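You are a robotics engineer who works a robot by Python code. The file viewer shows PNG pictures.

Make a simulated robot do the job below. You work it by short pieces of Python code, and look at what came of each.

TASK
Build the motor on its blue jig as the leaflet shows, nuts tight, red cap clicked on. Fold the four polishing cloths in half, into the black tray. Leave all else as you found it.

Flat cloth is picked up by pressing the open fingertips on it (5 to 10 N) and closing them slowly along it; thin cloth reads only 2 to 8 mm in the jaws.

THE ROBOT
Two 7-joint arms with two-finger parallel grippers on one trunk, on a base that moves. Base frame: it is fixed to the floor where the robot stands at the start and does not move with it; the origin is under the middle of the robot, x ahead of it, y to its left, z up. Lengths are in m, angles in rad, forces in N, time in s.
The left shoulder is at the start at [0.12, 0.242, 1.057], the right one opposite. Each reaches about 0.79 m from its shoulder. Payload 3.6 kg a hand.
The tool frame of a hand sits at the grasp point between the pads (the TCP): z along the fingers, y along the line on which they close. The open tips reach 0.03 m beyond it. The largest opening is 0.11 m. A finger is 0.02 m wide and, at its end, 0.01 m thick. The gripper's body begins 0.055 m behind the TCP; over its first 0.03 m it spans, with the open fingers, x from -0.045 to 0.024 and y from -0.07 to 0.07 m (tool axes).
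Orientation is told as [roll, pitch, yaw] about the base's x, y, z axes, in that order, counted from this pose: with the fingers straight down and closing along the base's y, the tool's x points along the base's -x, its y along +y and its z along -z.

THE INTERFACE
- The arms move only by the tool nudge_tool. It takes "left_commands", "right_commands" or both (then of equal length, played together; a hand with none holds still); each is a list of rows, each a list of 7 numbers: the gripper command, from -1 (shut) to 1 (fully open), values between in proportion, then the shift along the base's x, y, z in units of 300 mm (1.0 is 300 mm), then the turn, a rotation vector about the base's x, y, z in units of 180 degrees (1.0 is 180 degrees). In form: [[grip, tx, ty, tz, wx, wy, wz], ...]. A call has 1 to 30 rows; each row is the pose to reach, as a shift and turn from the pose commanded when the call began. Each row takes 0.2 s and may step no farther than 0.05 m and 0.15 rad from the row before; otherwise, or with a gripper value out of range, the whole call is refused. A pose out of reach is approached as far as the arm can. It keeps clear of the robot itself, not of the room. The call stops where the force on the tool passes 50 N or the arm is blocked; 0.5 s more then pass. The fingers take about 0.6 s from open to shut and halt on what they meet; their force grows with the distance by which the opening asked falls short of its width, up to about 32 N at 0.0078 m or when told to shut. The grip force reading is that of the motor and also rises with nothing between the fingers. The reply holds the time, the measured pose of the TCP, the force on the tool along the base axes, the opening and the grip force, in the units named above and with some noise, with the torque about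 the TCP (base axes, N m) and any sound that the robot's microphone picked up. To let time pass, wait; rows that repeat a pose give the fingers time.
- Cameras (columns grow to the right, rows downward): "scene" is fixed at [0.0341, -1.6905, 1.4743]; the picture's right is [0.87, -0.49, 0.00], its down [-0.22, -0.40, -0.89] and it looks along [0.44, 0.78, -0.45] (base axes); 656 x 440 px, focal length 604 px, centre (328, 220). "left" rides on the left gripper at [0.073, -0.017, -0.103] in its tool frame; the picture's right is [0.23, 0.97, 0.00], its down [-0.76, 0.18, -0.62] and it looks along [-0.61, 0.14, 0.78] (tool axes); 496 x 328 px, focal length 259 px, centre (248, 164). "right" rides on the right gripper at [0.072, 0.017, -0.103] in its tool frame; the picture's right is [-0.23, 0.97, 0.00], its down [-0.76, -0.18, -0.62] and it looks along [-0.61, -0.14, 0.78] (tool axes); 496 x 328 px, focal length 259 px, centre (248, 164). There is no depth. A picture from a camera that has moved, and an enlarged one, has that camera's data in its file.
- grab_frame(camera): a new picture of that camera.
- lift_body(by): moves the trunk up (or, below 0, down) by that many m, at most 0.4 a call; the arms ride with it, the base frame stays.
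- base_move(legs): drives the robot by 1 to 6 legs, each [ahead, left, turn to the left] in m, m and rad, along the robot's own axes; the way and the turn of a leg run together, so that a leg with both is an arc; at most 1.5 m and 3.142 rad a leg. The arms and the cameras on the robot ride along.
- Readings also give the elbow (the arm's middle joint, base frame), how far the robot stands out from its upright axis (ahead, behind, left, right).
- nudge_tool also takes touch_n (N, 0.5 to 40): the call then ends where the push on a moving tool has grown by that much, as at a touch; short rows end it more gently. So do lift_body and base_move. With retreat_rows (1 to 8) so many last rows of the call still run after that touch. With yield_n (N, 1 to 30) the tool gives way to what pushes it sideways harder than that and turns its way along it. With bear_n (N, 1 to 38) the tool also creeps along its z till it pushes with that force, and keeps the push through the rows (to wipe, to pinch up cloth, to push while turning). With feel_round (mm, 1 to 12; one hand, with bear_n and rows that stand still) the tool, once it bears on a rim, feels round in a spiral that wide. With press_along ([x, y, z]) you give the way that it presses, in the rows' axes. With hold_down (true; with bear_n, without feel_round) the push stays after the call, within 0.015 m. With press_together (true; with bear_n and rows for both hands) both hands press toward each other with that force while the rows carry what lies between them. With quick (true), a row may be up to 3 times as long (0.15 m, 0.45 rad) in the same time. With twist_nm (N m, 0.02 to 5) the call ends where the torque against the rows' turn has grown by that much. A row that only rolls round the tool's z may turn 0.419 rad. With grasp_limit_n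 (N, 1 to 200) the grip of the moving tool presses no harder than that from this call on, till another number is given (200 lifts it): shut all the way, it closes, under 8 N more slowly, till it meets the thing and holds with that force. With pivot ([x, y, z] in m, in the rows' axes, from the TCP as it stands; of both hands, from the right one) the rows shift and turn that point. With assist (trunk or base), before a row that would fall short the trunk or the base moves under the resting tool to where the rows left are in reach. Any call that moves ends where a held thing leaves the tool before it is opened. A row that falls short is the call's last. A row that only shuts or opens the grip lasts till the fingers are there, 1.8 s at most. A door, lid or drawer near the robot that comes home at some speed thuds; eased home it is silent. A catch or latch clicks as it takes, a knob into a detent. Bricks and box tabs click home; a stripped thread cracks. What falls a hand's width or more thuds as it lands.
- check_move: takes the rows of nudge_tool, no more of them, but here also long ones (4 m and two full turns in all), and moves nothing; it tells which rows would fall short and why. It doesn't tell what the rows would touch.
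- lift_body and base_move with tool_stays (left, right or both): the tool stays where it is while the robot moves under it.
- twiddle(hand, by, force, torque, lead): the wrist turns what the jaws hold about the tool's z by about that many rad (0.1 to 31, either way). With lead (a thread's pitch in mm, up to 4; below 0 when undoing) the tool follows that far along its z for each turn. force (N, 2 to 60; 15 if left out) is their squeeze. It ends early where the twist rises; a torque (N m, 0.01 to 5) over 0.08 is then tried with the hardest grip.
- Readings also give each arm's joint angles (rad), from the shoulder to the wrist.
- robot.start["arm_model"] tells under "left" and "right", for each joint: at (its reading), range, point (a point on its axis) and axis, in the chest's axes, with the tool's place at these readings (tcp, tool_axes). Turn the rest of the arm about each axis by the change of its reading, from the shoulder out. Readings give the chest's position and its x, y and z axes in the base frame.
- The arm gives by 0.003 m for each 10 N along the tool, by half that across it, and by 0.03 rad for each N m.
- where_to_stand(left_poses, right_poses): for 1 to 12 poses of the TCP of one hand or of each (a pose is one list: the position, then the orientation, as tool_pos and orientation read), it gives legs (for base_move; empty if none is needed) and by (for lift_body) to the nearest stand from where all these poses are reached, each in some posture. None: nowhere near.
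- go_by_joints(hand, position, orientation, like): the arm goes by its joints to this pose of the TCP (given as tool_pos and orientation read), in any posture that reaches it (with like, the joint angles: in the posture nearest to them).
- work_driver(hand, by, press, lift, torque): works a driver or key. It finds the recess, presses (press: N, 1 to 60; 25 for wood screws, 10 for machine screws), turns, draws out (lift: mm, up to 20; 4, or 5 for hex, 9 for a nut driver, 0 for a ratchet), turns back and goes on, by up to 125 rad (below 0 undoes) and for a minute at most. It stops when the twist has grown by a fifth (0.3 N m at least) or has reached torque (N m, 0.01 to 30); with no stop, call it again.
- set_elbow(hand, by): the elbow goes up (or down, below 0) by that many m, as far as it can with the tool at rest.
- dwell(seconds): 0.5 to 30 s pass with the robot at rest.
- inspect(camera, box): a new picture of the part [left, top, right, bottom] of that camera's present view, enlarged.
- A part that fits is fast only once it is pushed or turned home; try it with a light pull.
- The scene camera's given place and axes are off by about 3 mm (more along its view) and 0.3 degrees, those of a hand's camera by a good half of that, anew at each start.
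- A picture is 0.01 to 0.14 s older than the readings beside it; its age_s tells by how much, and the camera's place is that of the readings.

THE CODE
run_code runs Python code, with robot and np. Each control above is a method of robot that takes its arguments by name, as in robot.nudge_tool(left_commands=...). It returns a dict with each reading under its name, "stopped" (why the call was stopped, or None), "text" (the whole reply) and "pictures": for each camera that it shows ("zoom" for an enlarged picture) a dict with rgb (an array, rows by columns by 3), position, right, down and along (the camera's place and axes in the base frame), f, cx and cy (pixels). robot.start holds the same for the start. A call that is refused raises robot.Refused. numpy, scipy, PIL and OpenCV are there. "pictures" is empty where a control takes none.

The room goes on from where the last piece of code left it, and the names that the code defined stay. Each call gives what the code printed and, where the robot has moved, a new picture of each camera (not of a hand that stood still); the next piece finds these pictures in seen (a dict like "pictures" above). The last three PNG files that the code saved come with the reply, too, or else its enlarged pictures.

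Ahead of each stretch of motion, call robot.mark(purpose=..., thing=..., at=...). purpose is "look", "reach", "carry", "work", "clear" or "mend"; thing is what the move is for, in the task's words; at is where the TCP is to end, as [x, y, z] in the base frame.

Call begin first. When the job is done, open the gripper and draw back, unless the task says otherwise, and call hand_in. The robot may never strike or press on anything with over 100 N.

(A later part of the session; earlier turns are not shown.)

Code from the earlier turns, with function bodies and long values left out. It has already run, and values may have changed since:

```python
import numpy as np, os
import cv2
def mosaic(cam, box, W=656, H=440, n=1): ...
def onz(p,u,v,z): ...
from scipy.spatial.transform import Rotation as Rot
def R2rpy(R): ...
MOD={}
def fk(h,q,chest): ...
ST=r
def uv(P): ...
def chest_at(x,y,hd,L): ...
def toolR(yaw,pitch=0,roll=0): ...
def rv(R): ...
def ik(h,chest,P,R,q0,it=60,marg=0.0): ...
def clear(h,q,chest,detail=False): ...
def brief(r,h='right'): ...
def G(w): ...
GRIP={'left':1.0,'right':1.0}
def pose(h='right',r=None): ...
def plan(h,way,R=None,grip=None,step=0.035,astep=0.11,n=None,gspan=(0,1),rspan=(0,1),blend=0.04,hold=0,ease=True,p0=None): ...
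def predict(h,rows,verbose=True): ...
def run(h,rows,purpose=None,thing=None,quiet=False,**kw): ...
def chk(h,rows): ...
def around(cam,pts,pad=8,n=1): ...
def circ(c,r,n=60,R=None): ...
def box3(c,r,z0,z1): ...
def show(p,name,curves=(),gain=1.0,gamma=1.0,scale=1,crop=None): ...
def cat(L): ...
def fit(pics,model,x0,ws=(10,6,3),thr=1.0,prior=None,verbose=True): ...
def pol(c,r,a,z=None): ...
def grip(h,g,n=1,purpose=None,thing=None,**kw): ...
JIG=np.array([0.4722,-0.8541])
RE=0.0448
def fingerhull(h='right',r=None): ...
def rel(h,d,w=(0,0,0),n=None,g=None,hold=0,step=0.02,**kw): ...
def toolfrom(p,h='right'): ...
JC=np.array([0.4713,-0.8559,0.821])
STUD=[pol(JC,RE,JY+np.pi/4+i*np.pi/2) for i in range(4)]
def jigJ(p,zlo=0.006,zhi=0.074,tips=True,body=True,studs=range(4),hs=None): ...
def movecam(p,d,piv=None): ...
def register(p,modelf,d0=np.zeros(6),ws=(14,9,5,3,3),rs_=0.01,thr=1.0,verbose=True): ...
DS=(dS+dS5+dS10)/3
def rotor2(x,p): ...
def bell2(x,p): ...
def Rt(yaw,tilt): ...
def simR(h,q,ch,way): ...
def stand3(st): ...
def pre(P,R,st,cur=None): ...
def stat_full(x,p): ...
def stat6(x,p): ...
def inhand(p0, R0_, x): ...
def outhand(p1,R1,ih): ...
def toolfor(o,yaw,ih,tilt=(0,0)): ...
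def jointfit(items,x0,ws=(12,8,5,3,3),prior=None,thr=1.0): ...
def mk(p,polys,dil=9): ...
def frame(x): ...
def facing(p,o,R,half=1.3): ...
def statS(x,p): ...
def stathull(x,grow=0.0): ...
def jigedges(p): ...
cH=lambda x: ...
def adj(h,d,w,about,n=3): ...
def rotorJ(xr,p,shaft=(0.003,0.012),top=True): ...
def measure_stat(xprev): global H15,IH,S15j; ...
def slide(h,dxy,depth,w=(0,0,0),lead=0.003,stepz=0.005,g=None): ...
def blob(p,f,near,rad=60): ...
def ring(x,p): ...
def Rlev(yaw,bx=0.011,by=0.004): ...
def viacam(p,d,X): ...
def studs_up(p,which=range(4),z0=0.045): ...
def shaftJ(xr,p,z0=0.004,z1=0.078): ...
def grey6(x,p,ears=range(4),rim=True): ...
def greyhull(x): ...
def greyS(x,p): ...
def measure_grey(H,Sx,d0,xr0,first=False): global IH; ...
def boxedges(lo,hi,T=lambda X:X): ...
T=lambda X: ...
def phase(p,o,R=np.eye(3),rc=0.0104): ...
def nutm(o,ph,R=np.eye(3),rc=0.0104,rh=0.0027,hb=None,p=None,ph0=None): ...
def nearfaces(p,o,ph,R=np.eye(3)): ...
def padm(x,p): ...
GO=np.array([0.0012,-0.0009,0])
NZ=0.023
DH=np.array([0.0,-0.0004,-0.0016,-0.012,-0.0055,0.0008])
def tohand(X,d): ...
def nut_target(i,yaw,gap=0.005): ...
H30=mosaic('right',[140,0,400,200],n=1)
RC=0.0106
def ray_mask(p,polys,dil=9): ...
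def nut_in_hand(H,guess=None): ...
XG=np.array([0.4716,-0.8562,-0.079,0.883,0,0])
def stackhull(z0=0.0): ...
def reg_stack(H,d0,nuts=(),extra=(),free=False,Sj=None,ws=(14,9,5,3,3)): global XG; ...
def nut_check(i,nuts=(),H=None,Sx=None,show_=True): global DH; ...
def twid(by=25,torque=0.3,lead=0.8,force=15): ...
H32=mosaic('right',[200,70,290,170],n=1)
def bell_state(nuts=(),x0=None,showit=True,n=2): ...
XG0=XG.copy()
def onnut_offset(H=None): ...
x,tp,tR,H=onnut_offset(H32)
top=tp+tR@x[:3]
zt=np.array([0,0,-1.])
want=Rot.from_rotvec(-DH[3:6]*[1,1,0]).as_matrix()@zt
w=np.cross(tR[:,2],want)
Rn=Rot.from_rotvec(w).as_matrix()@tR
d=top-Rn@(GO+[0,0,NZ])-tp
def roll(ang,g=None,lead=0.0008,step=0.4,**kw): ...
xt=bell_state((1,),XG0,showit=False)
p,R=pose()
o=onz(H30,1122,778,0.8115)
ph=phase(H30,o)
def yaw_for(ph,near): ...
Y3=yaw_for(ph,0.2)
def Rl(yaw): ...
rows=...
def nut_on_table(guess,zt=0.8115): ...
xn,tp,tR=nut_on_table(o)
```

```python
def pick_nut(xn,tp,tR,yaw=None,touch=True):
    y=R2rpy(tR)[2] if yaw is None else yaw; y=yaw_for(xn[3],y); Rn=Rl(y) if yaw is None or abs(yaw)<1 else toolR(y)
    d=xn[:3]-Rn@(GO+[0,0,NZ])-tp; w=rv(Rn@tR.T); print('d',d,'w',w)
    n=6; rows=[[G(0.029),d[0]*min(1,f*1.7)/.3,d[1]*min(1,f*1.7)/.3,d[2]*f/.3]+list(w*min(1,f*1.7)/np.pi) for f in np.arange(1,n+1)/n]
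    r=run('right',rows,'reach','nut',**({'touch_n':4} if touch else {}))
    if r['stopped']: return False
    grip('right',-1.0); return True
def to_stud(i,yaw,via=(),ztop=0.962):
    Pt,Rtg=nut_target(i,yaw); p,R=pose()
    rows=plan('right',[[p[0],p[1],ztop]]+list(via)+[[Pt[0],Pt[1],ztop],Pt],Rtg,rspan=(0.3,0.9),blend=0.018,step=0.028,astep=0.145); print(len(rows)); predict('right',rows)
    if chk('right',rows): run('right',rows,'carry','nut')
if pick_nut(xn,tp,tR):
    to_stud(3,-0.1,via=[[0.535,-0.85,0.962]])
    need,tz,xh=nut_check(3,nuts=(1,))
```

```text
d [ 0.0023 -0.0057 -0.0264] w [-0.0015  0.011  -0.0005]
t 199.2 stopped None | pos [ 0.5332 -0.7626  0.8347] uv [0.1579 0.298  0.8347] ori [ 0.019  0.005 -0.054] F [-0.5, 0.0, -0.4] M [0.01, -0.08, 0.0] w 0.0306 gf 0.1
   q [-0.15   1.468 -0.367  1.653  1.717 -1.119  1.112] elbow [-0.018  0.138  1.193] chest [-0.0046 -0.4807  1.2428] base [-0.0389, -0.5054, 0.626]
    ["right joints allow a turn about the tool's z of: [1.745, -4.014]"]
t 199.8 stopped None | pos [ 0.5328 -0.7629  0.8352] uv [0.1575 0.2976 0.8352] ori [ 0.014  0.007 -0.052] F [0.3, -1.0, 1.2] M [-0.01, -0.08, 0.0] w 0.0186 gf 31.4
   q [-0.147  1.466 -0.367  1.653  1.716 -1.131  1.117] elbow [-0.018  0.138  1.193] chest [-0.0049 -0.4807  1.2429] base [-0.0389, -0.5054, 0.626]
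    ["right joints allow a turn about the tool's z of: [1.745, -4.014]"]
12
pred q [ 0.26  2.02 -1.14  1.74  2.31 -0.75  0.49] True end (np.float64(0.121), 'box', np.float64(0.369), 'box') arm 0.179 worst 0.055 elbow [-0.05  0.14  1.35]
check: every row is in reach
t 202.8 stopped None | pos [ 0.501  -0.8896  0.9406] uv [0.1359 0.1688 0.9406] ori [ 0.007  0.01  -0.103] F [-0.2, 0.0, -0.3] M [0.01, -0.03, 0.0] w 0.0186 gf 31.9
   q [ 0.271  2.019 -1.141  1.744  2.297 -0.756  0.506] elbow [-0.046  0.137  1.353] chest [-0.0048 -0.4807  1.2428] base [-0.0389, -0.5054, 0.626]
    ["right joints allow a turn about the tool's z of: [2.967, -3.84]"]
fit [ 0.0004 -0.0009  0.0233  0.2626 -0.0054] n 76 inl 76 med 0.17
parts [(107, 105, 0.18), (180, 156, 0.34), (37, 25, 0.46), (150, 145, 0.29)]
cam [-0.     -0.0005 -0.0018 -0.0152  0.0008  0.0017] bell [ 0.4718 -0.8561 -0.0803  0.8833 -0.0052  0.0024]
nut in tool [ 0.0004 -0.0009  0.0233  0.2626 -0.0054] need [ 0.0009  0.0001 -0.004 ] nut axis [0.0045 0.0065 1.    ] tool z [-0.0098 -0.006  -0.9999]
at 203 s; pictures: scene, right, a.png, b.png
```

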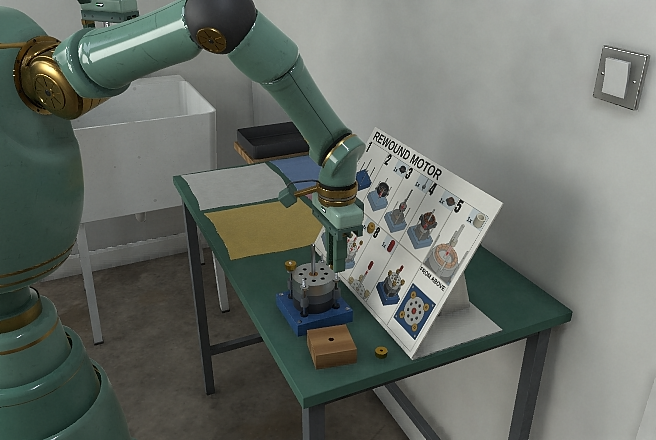

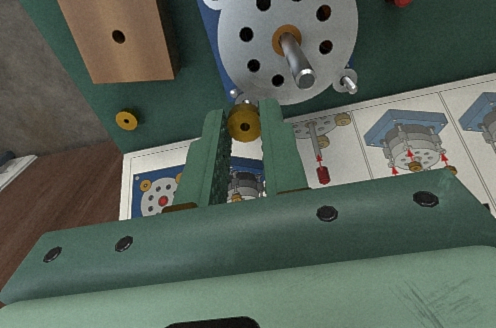

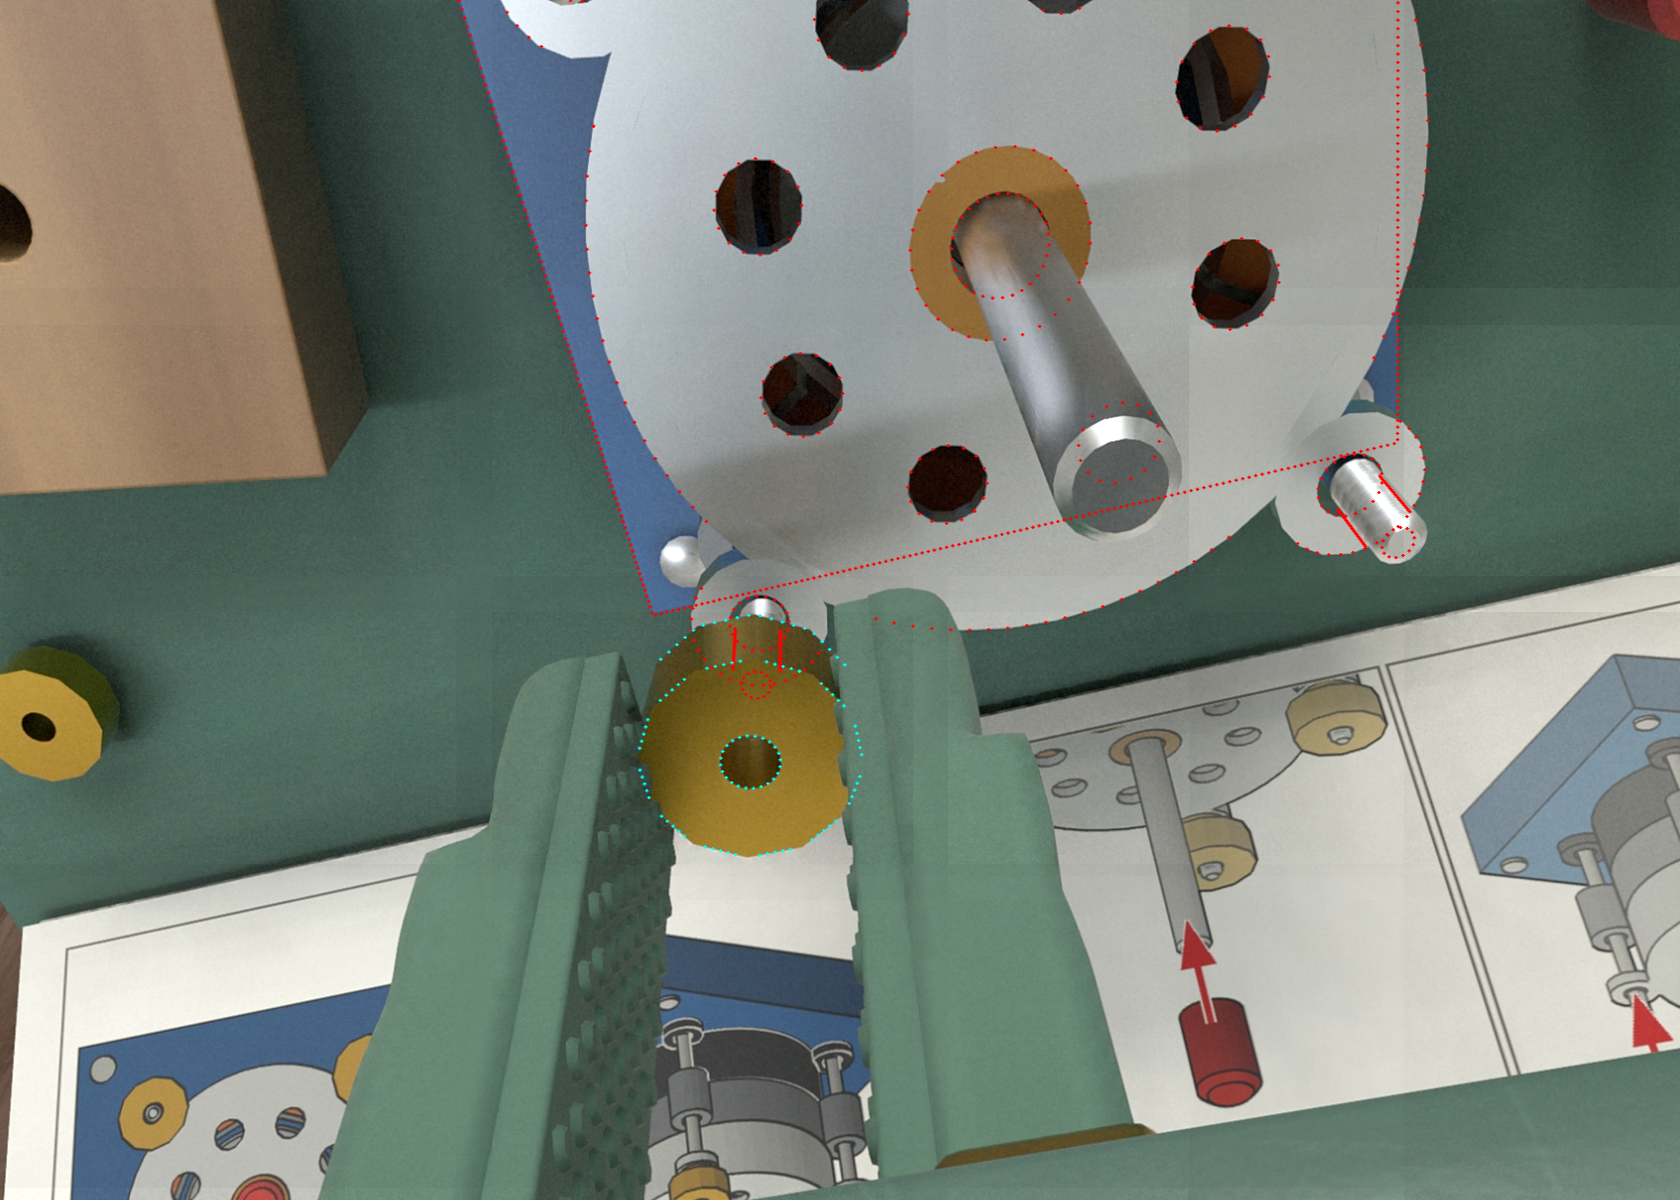

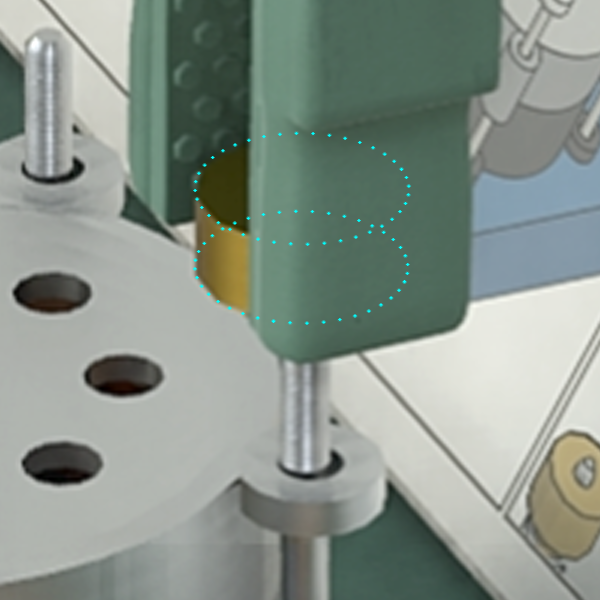

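```python
def seat_nut(need,tz,extra=(0,0),k_=0.6):
    w=k_*np.cross(tz,[0,0,-1.]); dxy=need[:2]+np.array(extra)+np.cross(w,[0,0,0.036])[:2]; z0=pose()[0][2]
    depth=-need[2]+0.0155; zs=[0.001,0.002]+list(np.linspace(0.006,depth-0.006,3))+list(np.linspace(depth-0.0045,depth,4))
    rows=[[-1,dxy[0]*min(1,z/0.0015)/.3,dxy[1]*min(1,z/0.0015)/.3,-z/.3]+list(w*min(1,z/0.0015)/np.pi) for z in zs]
    r=run('right',rows,'carry','nut',touch_n=3); past=z0-pose()[0][2]+need[2]; print('past tip %.4f'%past); return past
past=seat_nut(need,tz,(0,0.0003))
if 0.011<past<0.0145:
    r=twid(31)
    xt=bell_state((1,3),XG0)
    H32=mosaic('right',[200,70,290,170],n=1); show(H32,'a.png',gain=1.4,gamma=0.8,scale=1.5)
```

```text
t 205.1 stopped stopped in row 9 (right hand): the force on the tool changed by as much as was asked; the commanded pose now lies on the row's line, as far along as the tool got | pos [ 0.502  -0.8895  0.9242] uv [0.1369 0.169  0.9242] ori [ 0.016  0.009 -0.103] F [-1.5, 0.6, -1.3] M [-0.01, 0.02, 0.01] w 0.0186 gf 32.0
   q [ 0.264  1.976 -1.147  1.717  2.274 -0.731  0.503] elbow [-0.041  0.135  1.34 ] chest [-0.0048 -0.4807  1.2428] base [-0.0389, -0.5054, 0.626]
    ["right joints allow a turn about the tool's z of: [2.967, -3.665]", "stopped in row 9 (right hand): the force on the tool changed by as much as was asked; the commanded pose now lies on the row's line, as far along as the tool got"]
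past tip 0.0124
t 268.7 stopped the twist at the wrist rose to the torque asked for | pos [ 0.5023 -0.8887  0.9183] uv [0.1372 0.1698 0.9183] ori [ 0.012  0.01  -0.492] F [-0.5, -0.1, -0.1] M [0.01, -0.08, -0.01] w 0.0306 gf 0.0
   q [ 0.375  1.943 -1.211  1.712  2.197 -0.771  0.956] elbow [-0.046  0.126  1.328] chest [-0.0047 -0.4807  1.2428] base [-0.0389, -0.5054, 0.626]
    ['fingers rolled: 25.499', 'strokes: 11', 'stopped: the twist at the wrist rose to the torque asked for']
fit [ 0.4717 -0.8563 -0.0784  0.8834 -0.0031  0.0037] n 134 inl 129 med 0.25
ear heights over level seat, mm (BL,FL,FR,BR): [-0.27 -0.05  0.16 -0.06]
at 269 s; pictures: scene, right, b.png, a.png
```

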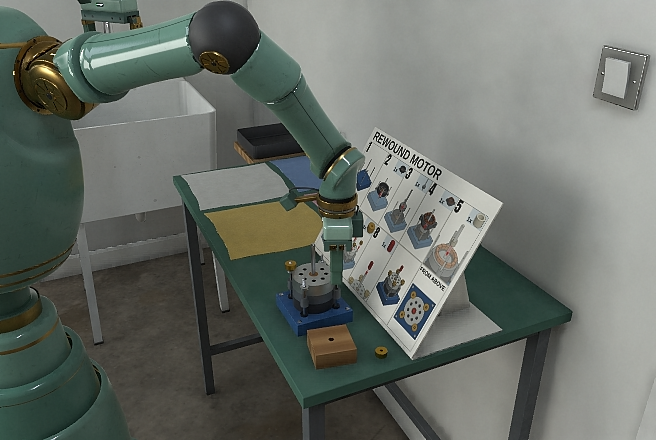

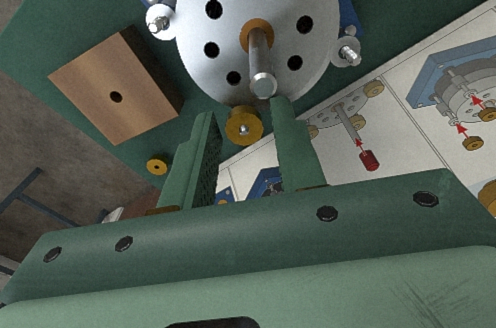

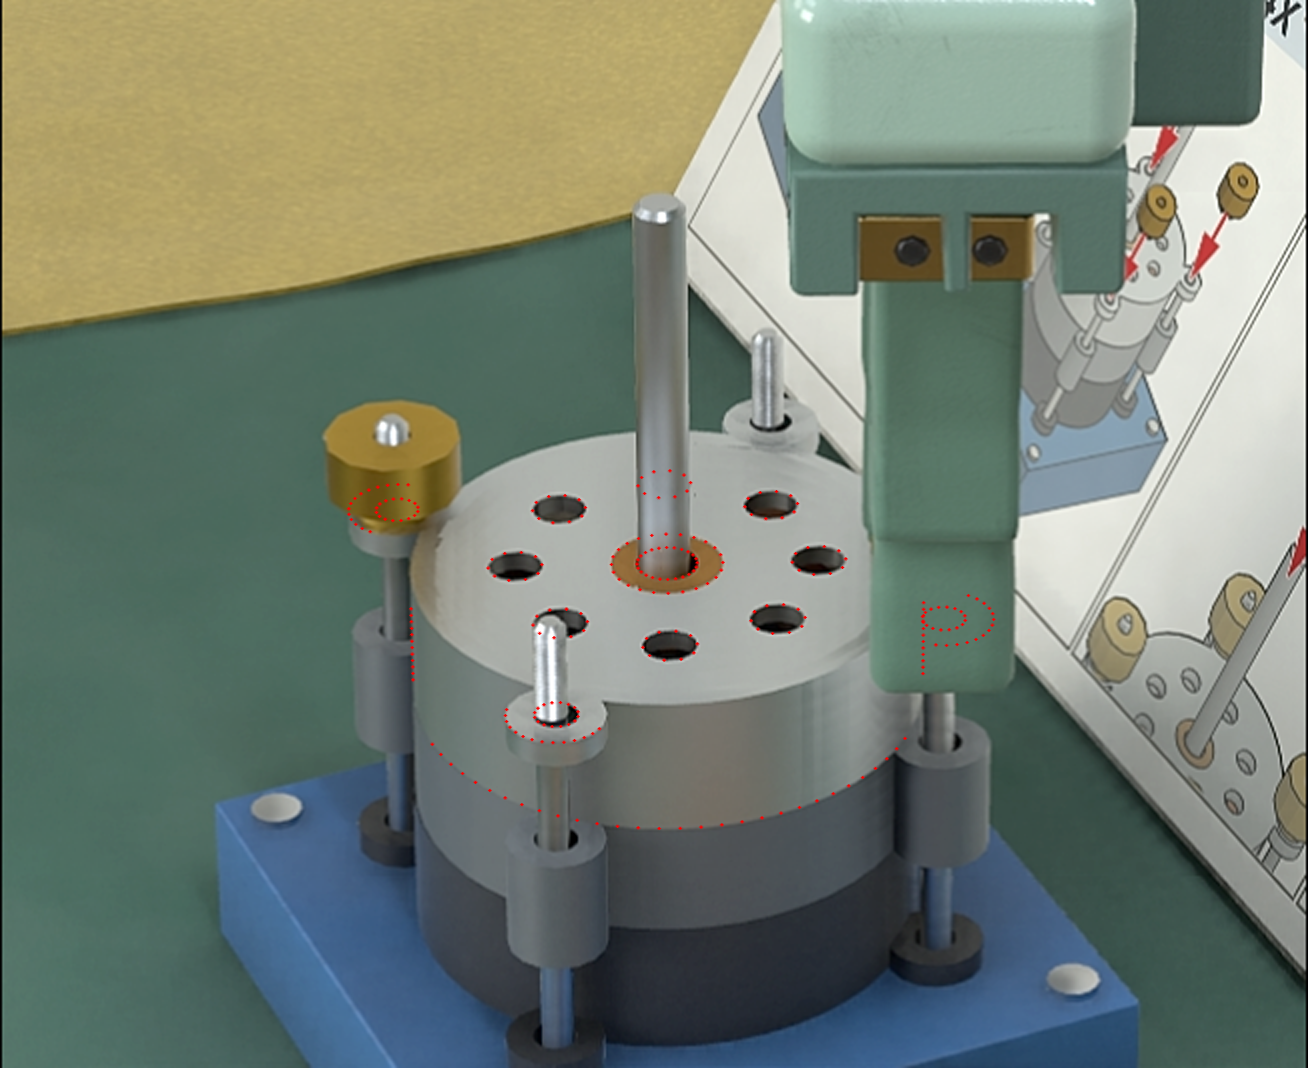

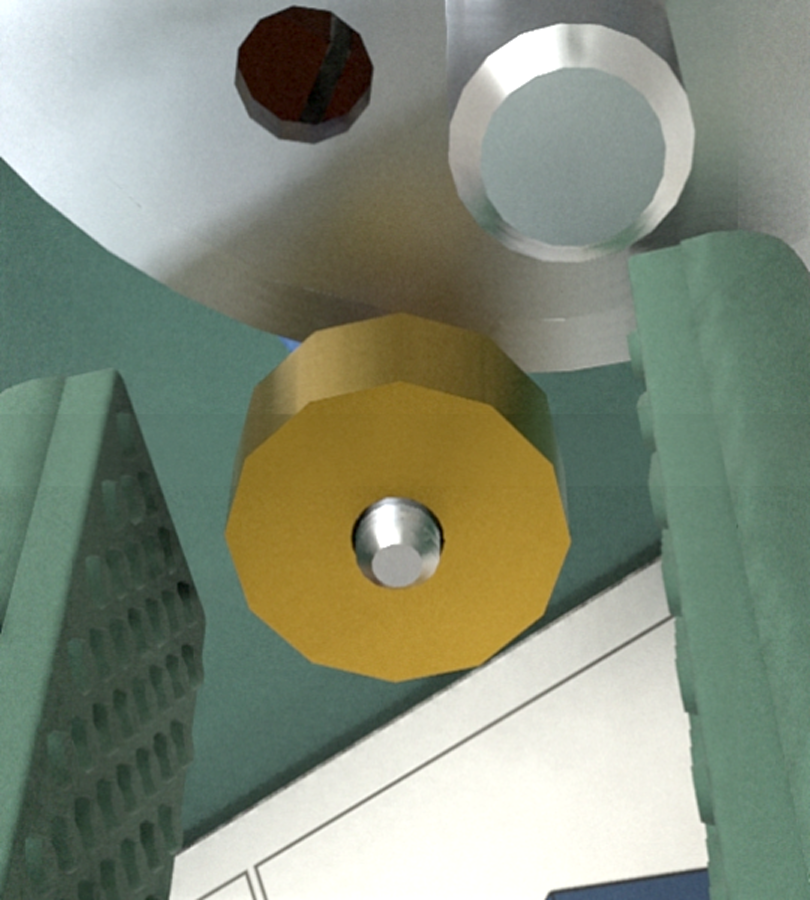

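```python
xn,tp,tR=nut_on_table(np.array([0.513,-1.021]))
Y2=yaw_for(xn[3],-0.25); p,R=pose(); print(xn,Y2)
T2=xn[:3]-Rl(Y2)@(GO+[0,0,NZ])+[0,0,0.027]
rows=plan('right',[p+[0,0,0.035],[T2[0],T2[1],0.94],T2],Rl(Y2),rspan=(0.15,0.8),blend=0.03,step=0.028,astep=0.145); print(len(rows)); predict('right',rows)
if chk('right',rows): run('right',rows,'reach','nut')
xn,tp,tR=nut_on_table(xn[:2]); print(xn,tp,R2rpy(tR))
```

```text
fit [ 0.5117 -1.022   0.8088  0.1378] n 84 inl 84 med 0.16
[ 0.5117 -1.022   0.8088  0.1378] -0.12402800547457804
10
pred q [ 0.71  1.7  -1.72  1.08  2.66 -0.88 -0.04] True end (np.float64(0.06), 'box', np.float64(0.346), 'box') arm 0.119 worst 0.060 elbow [-0.03  0.12  1.25]
check: every row is in reach
t 271.1 stopped None | pos [ 0.5133 -1.0228  0.8587] uv [0.1589 0.037  0.8587] ori [ 0.014  0.01  -0.129] F [-0.4, -0.3, 0.0] M [0.04, -0.05, -0.01] w 0.0306 gf 0.1
   q [ 0.707  1.691 -1.719  1.072  2.679 -0.885 -0.054] elbow [-0.035  0.12   1.246] chest [-0.0045 -0.4808  1.2428] base [-0.0389, -0.5054, 0.626]
    ["right joints allow a turn about the tool's z of: [3.142, -2.967]"]
fit [ 0.5135 -1.0221  0.8104  0.1367] n 104 inl 104 med 0.14
[ 0.5135 -1.0221  0.8103  0.1367] [ 0.5125 -1.0226  0.8587] [ 0.0149  0.0108 -0.1285]
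at 271 s; pictures: scene, right, a.png
```

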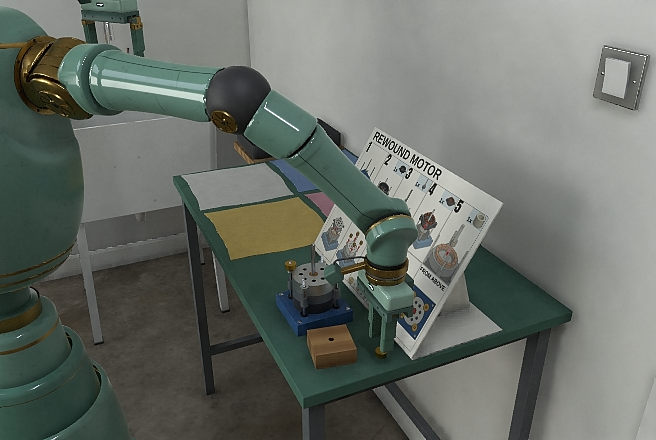

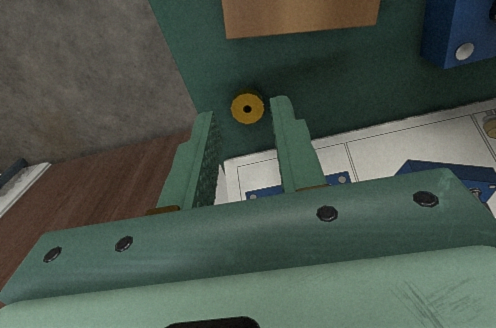

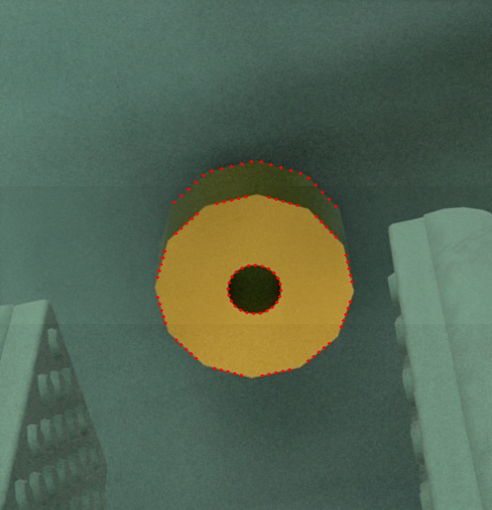

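```python
if pick_nut(xn,tp,tR):
    to_stud(2,-0.1,ztop=0.958)
    need,tz,xh=nut_check(2,nuts=(1,3))
```

```text
d [ 0.0025  0.001  -0.0253] w [-0.0041 -0.0019  0.0035]
t 272.8 stopped None | pos [ 0.5154 -1.0205  0.8331] uv [0.1608 0.0395 0.8331] ori [ 0.005  0.005 -0.121] F [-0.3, -0.1, -0.3] M [0.02, -0.05, 0.0] w 0.0306 gf 0.0
   q [ 0.689  1.616 -1.754  1.007  2.721 -0.838 -0.103] elbow [-0.025  0.127  1.226] chest [-0.0047 -0.4807  1.2428] base [-0.0389, -0.5054, 0.626]
    ["right joints allow a turn about the tool's z of: [3.142, -2.793]"]
t 273.4 stopped None | pos [ 0.5157 -1.0206  0.8334] uv [0.1611 0.0394 0.8334] ori [ 0.005  0.007 -0.12 ] F [-0.3, -0.1, -0.2] M [0.02, -0.05, 0.0] w 0.0186 gf 31.7
   q [ 0.689  1.616 -1.752  1.007  2.719 -0.84  -0.101] elbow [-0.025  0.127  1.226] chest [-0.0046 -0.4808  1.2428] base [-0.0389, -0.5054, 0.626]
    ["right joints allow a turn about the tool's z of: [3.142, -2.793]"]
12
pred q [ 0.48  2.12 -1.38  1.98  2.06 -0.64  0.63] True end (np.float64(0.176), 'box', np.float64(0.432), 'box') arm 0.235 worst 0.051 elbow [-0.08  0.12  1.37]
check: every row is in reach
t 276.2 stopped None | pos [ 0.4382 -0.8845  0.9407] uv [0.0729 0.1689 0.9407] ori [ 0.02   0.    -0.103] F [-0.5, 0.0, -0.3] M [0.0, -0.07, -0.01] w 0.0186 gf 32.4
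   q [ 0.473  2.121 -1.388  1.983  2.079 -0.632  0.607] elbow [-0.083  0.121  1.372] chest [-0.0043 -0.4808  1.2424] base [-0.0389, -0.5054, 0.626]
    ["right joints allow a turn about the tool's z of: [3.142, -3.84]"]
fit [ 0.0004 -0.0009  0.0229  0.2571 -0.0095] n 75 inl 75 med 0.13
parts [(229, 227, 0.1), (139, 113, 0.4), (61, 54, 0.19), (93, 83, 0.41)]
cam [-0.0005 -0.0008 -0.0019 -0.0094  0.0016  0.0005] bell [ 0.4715 -0.8565 -0.0818  0.8834 -0.0068  0.0055]
nut in tool [ 0.0004 -0.0009  0.0229  0.2571 -0.0096] need [ 0.0006  0.0003 -0.0044] nut axis [-0.0093 -0.0103  0.9999] tool z [-0.0002  0.0113 -0.9999]
at 276 s; pictures: scene, right, a.png, b.png
```

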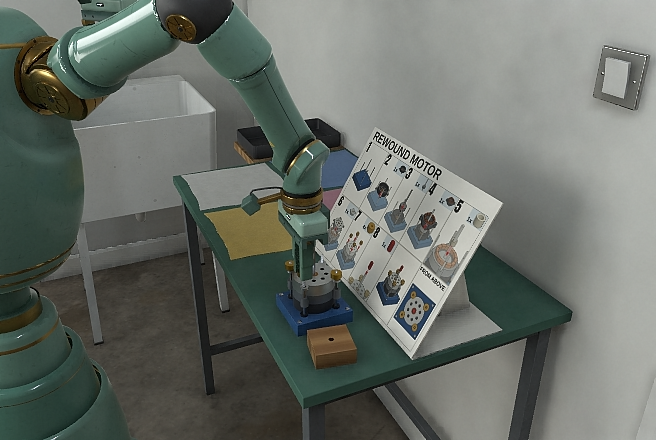

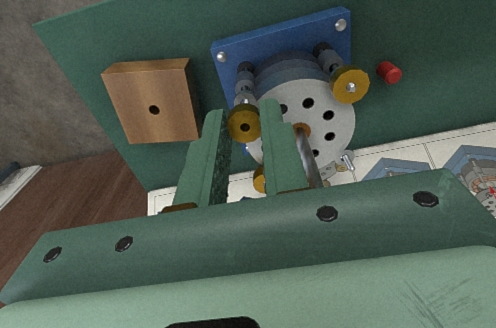

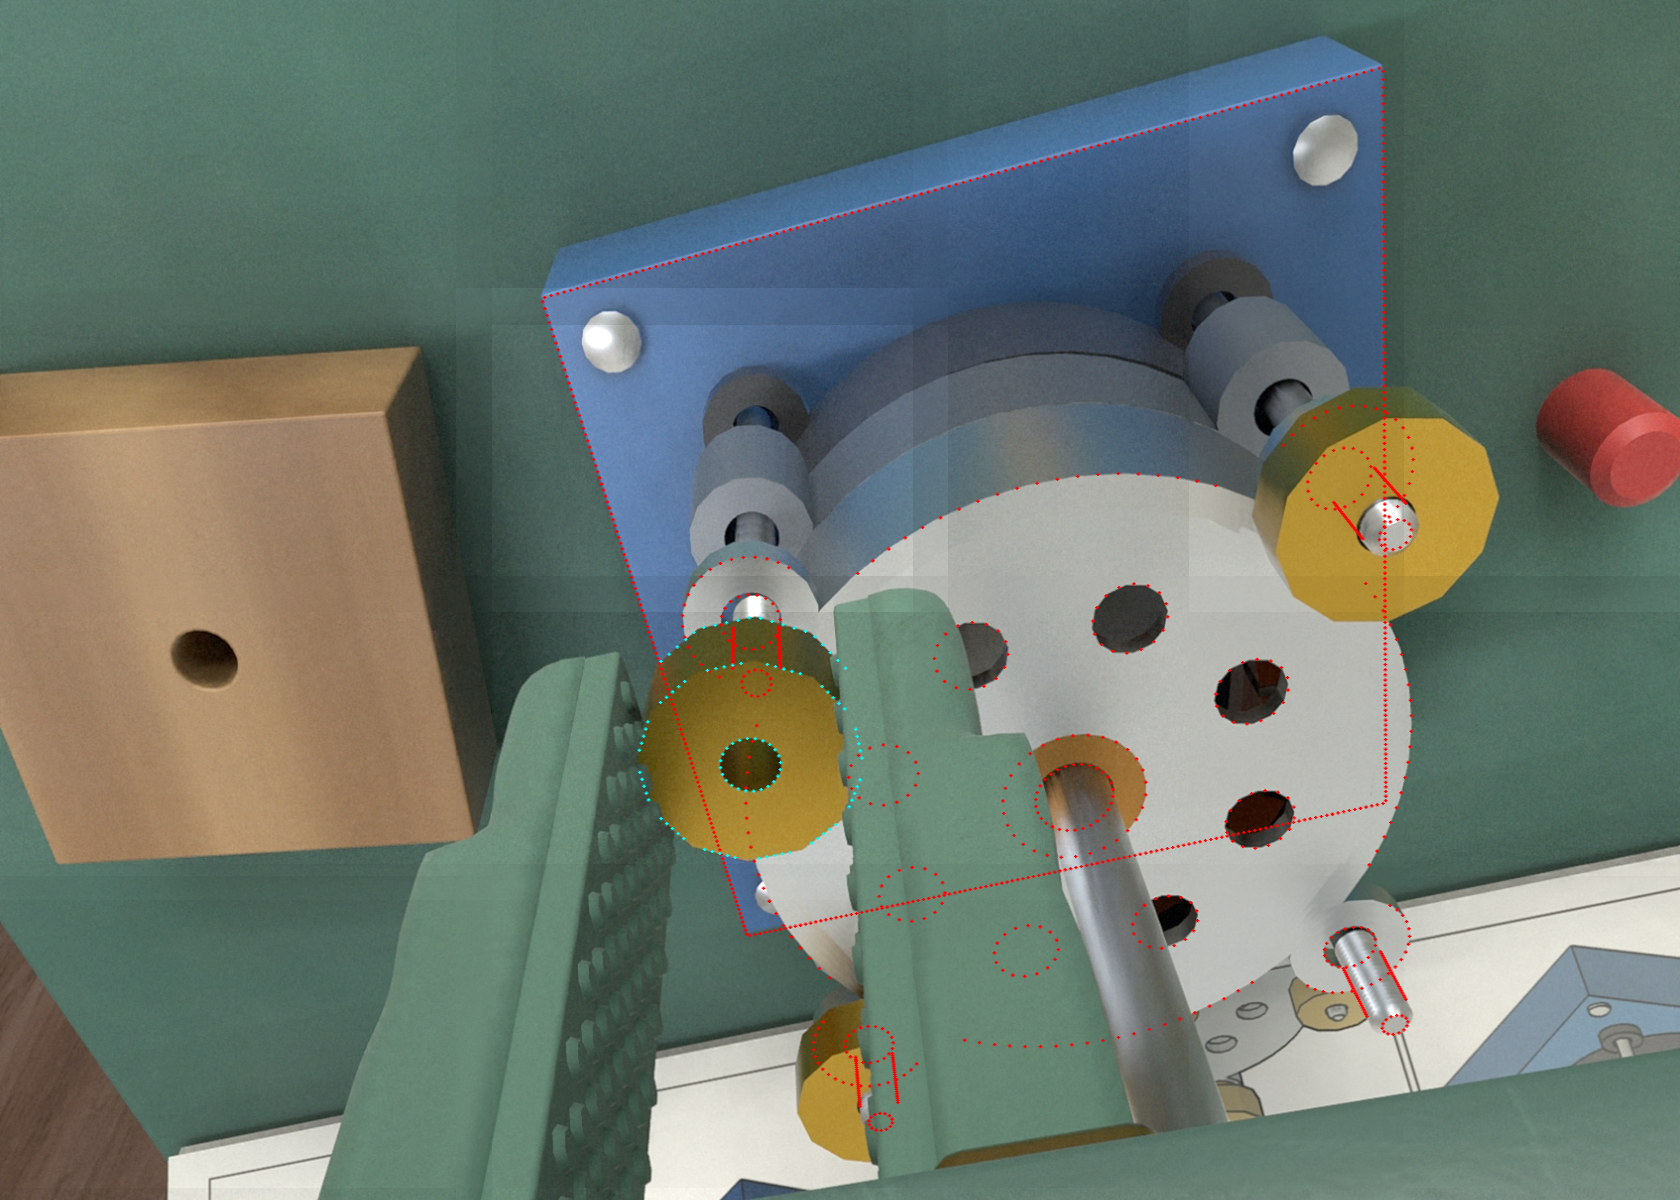

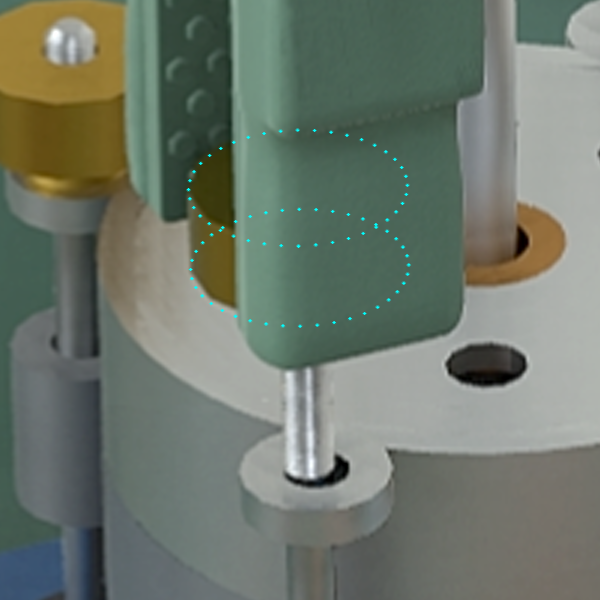

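```python
print(need,tz)
past=seat_nut(need,tz)
print('past',past)
brief()
```

```text
[ 0.0006  0.0003 -0.0044] [-0.0002  0.0113 -0.9999]
t 278.5 stopped stopped in row 9 (right hand): the force on the tool changed by as much as was asked; the commanded pose now lies on the row's line, as far along as the tool got | pos [ 0.4389 -0.8838  0.924 ] uv [0.0736 0.1696 0.924 ] ori [ 0.012  0.005 -0.103] F [-1.2, 0.7, -1.3] M [0.02, -0.04, -0.02] w 0.0186 gf 32.4
   q [ 0.442  2.072 -1.384  1.957  2.028 -0.604  0.642] elbow [-0.072  0.122  1.36 ] chest [-0.0047 -0.4806  1.2424] base [-0.0389, -0.5054, 0.626]
    ["right joints allow a turn about the tool's z of: [3.142, -3.84]", "stopped in row 9 (right hand): the force on the tool changed by as much as was asked; the commanded pose now lies on the row's line, as far along as the tool got"]
past tip 0.0123
past 0.012311489185774516
Traceback (most recent call last):
  File "code90", line 4, in <module>
    brief()
    ~~~~~^^
TypeError: brief() missing 1 required positional argument: 'r'
at 279 s; pictures: scene, right
```

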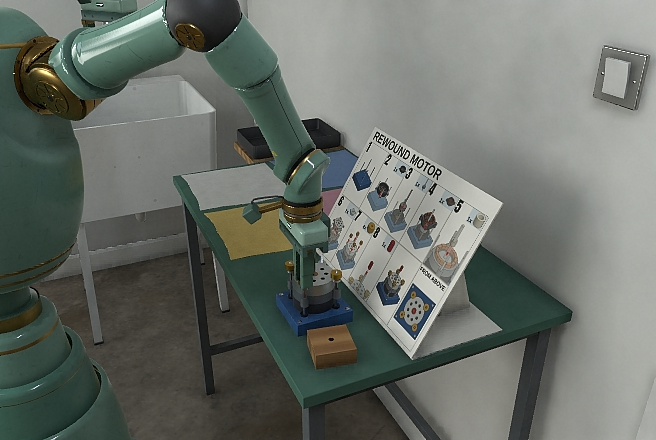

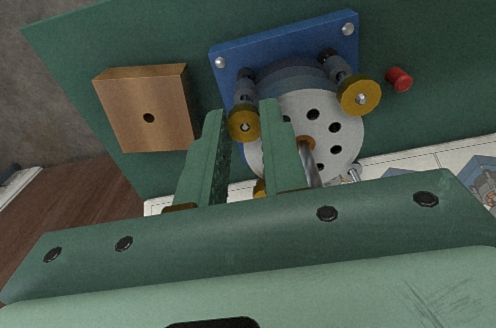

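```python
r=twid(31)
```

```text
t 345.2 stopped the twist at the wrist rose to the torque asked for | pos [ 0.4396 -0.8842  0.9173] uv [0.0743 0.1693 0.9173] ori [0.012 0.005 1.11 ] F [0.0, 0.1, 0.0] M [-0.02, -0.01, -0.01] w 0.0308 gf 0.1
   q [ 0.651  2.035 -1.496  1.944  1.932 -0.738 -0.459] elbow [-0.086  0.104  1.339] chest [-0.0047 -0.4806  1.2424] base [-0.0389, -0.5054, 0.626]
    ['fingers rolled: 25.97', 'strokes: 12', 'stopped: the twist at the wrist rose to the torque asked for']
at 345 s; pictures: scene, right
```

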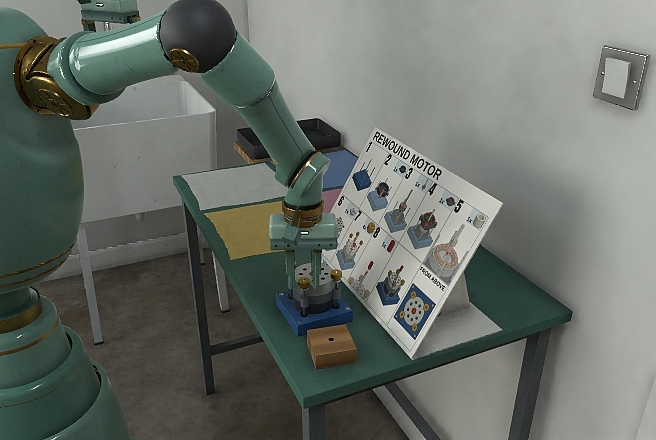

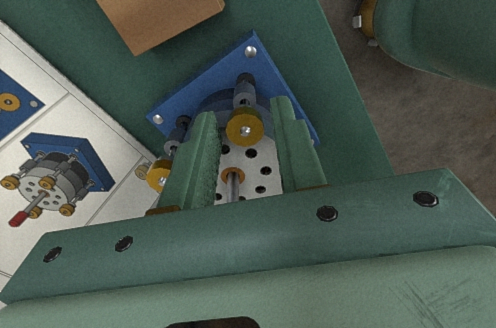

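```python
import inspect as _i
xb=bell_state((1,2,3),XG0)
```

```text
fit [ 0.4717 -0.8563 -0.0733  0.8833 -0.0009  0.0033] n 64 inl 60 med 0.22
ear heights over level seat, mm (BL,FL,FR,BR): [-0.24 -0.03  0.04 -0.17]
at 345 s; pictures: b.png
```

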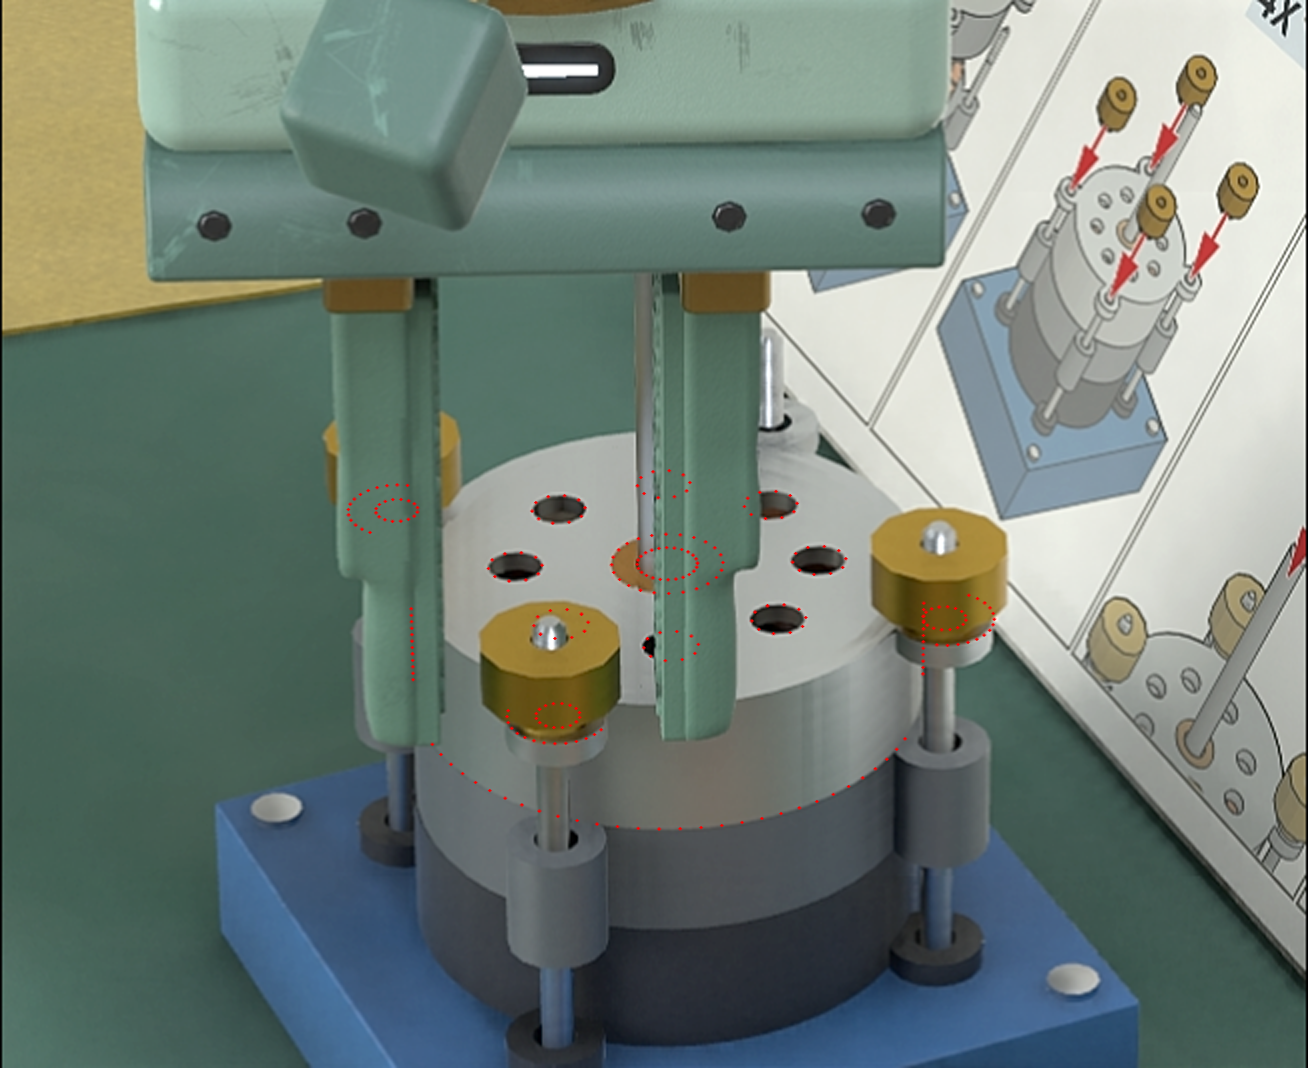

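```python
N4=np.array([0.8495,-0.792,0.8115])
q=np.array(ST['right_joint angles']); cur=np.array(ST['robot x, y, heading'])
p,R=pose()
Rs=toolR(np.pi/2-0.08)
for st in [(-0.16,0.42,0.95),(-0.16,0.45,0.95),(-0.16,0.45,1.0),(-0.16,0.48,0.9),(-0.16,0.48,1.0),(-0.18,0.45,0.9),(-0.16,0.5,0.8),(-0.16,0.52,0.7),(-0.16,0.52,0.9)]:
  for L in (0.18,0.22):
    Pp,Rp=pre([N4[0],N4[1],1.13],Rs,st)
    # now (L=.18) go up and to pre pose minus lift
    ch0=chest_at(*cur,0.18); o=simR('right',q,ch0,[(np.array([p[0],p[1],0.99]),R),(Pp-[0,0,L-0.18],Rp)])
    q1=o[-1][0]; ch1=chest_at(*cur,L); q1,ok1=ik('right',ch1,Pp,Rp,q1)
    ch2=chest_at(*stand3(st),L); o2=simR('right',q1,ch2,[(np.array([N4[0],N4[1],1.13]),Rs),(np.array([N4[0],N4[1],0.834]),Rs)])
    print(st,L,'pre',Pp.round(3),'uv',uv(Pp).round(2),'ok',o[-1][1],ok1,o2[0][1],o2[1][1],'cl %.3f'%o2[1][2],'q',o2[1][0].round(2),clear('right',o2[1][0],ch2,True),'elb',uv(fk('right',o2[1][0],ch2)[2][3]).round(2))
print(MOD['right']['rng'])
```

```text
(-0.16, 0.42, 0.95) 0.18 pre [ 0.523 -0.827  1.13 ] uv [0.15 0.23 1.13] ok True True True True cl 0.044 q [ 0.41  1.64 -1.14  1.61  1.85 -0.84 -0.43] (np.float64(0.045), 'body', np.float64(0.004), 'body') elb [0.34 0.16 1.24]
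(-0.16, 0.42, 0.95) 0.22 pre [ 0.523 -0.827  1.13 ] uv [0.15 0.23 1.13] ok True True True True cl 0.044 q [ 0.35  1.5  -1.11  1.47  1.8  -0.86 -0.45] (np.float64(0.045), 'body', np.float64(0.005), 'body') elb [0.33 0.16 1.24]
(-0.16, 0.45, 0.95) 0.18 pre [ 0.514 -0.856  1.13 ] uv [0.15 0.2  1.13] ok True True True True cl 0.044 q [ 0.5   1.68 -1.3   1.59  1.91 -0.77 -0.56] (np.float64(0.045), 'body', np.float64(0.005), 'body') elb [0.33 0.18 1.25]
(-0.16, 0.45, 0.95) 0.22 pre [ 0.514 -0.856  1.13 ] uv [0.15 0.2  1.13] ok True True True True cl 0.044 q [ 0.44  1.54 -1.27  1.45  1.88 -0.77 -0.57] (np.float64(0.045), 'body', np.float64(0.005), 'body') elb [0.33 0.19 1.25]
(-0.16, 0.45, 1.0) 0.18 pre [ 0.496 -0.883  1.13 ] uv [0.13 0.18 1.13] ok True True True True cl 0.044 q [ 0.59  1.73 -1.46  1.6   1.95 -0.69 -0.62] (np.float64(0.045), 'body', np.float64(0.005), 'body') elb [0.34 0.2  1.26]
(-0.16, 0.45, 1.0) 0.22 pre [ 0.496 -0.883  1.13 ] uv [0.13 0.18 1.13] ok True True True True cl 0.044 q [ 0.51  1.59 -1.44  1.47  1.94 -0.67 -0.63] (np.float64(0.045), 'body', np.float64(0.005), 'body') elb [0.34 0.2  1.26]
(-0.16, 0.48, 0.9) 0.18 pre [ 0.523 -0.856  1.13 ] uv [0.15 0.2  1.13] ok True True True True cl 0.044 q [ 0.51  1.66 -1.28  1.56  1.93 -0.8  -0.62] (np.float64(0.044), 'fore', np.float64(0.005), 'body') elb [0.32 0.19 1.24]
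(-0.16, 0.48, 0.9) 0.22 pre [ 0.523 -0.856  1.13 ] uv [0.15 0.2  1.13] ok True True True True cl 0.044 q [ 0.44  1.53 -1.26  1.42  1.9  -0.8  -0.64] (np.float64(0.044), 'fore', np.float64(0.005), 'body') elb [0.32 0.19 1.24]
(-0.16, 0.48, 1.0) 0.18 pre [ 0.485 -0.911  1.13 ] uv [0.12 0.15 1.13] ok True True True True cl 0.044 q [ 0.69  1.76 -1.61  1.57  2.03 -0.65 -0.76] (np.float64(0.045), 'body', np.float64(0.005), 'body') elb [0.33 0.22 1.26]
(-0.16, 0.48, 1.0) 0.22 pre [ 0.485 -0.911  1.13 ] uv [0.12 0.15 1.13] ok True True True True cl 0.044 q [ 0.61  1.62 -1.61  1.44  2.05 -0.61 -0.78] (np.float64(0.045), 'body', np.float64(0.005), 'body') elb [0.34 0.23 1.27]
(-0.18, 0.45, 0.9) 0.18 pre [ 0.55  -0.833  1.13 ] uv [0.18 0.23 1.13] ok True True True True cl 0.035 q [ 0.4   1.58 -1.06  1.48  1.92 -0.93 -0.56] (np.float64(0.035), 'fore', np.float64(0.005), 'body') elb [0.3  0.17 1.22]
(-0.18, 0.45, 0.9) 0.22 pre [ 0.55  -0.833  1.13 ] uv [0.18 0.23 1.13] ok True True True True cl 0.032 q [ 0.36  1.43 -1.03  1.33  1.87 -0.95 -0.58] (np.float64(0.032), 'fore', np.float64(0.005), 'body') elb [0.3  0.17 1.22]
(-0.16, 0.5, 0.8) 0.18 pre [ 0.551 -0.818  1.13 ] uv [0.18 0.24 1.13] ok True True True True cl 0.030 q [ 0.39  1.56 -1.02  1.5   1.88 -0.97 -0.59] (np.float64(0.03), 'fore', np.float64(0.005), 'body') elb [0.3  0.18 1.22]
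(-0.16, 0.5, 0.8) 0.22 pre [ 0.551 -0.818  1.13 ] uv [0.18 0.24 1.13] ok True True True True cl 0.027 q [ 0.35  1.41 -0.99  1.36  1.82 -0.99 -0.62] (np.float64(0.027), 'fore', np.float64(0.005), 'body') elb [0.29 0.18 1.22]
(-0.16, 0.52, 0.7) 0.18 pre [ 0.578 -0.778  1.13 ] uv [0.2  0.29 1.13] ok True True True True cl 0.004 q [ 0.27  1.4  -0.68  1.44  1.79 -1.21 -0.57] (np.float64(0.004), 'fore', np.float64(0.005), 'body') elb [0.26 0.16 1.17]
(-0.16, 0.52, 0.7) 0.22 pre [ 0.578 -0.778  1.13 ] uv [0.2  0.29 1.13] ok True True True True cl -0.004 q [ 0.26  1.23 -0.63  1.28  1.7  -1.26 -0.62] (np.float64(-0.004), 'fore', np.float64(0.005), 'body') elb [0.25 0.18 1.17]
(-0.16, 0.52, 0.9) 0.18 pre [ 0.512 -0.895  1.13 ] uv [0.15 0.16 1.13] ok True True True True cl 0.043 q [ 0.63  1.7  -1.48  1.51  2.04 -0.74 -0.81] (np.float64(0.043), 'fore', np.float64(0.005), 'body') elb [0.31 0.22 1.25]
(-0.16, 0.52, 0.9) 0.22 pre [ 0.512 -0.895  1.13 ] uv [0.15 0.16 1.13] ok True True True True cl 0.044 q [ 0.55  1.57 -1.46  1.37  2.04 -0.71 -0.83] (np.float64(0.045), 'body', np.float64(0.005), 'body') elb [0.31 0.23 1.26]
[[-1.1519  2.9671]
 [-0.4014  2.5656]
 [-2.5656  2.5656]
 [ 0.0349  2.5133]
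 [-2.8623  2.8623]
 [-2.8623  2.8623]
 [-3.002   3.002 ]]
at 345 s; pictures: none, as the robot has not moved
```

```python
Sx=robot.grab_frame(camera='scene')['pictures']['scene']
b=ST['robot x, y, heading']
show(Sx,'a.png',[(circ([b[0],b[1],0.797],0.09,90),0),(circ([b[0],b[1],0.797],0.16,120),1),(circ([b[0],b[1],0.74],0.16,120),2)],scale=2,gain=1.2)
print([l for l in ST['text'].split('\n') if l.startswith(('stands','trunk'))])
```

```text
['trunk travel left (down, up): [-0.356, 0.407]', 'stands out: [0.4, 0.31, 0.3, 0.65]']
at 345 s; pictures: a.png
```

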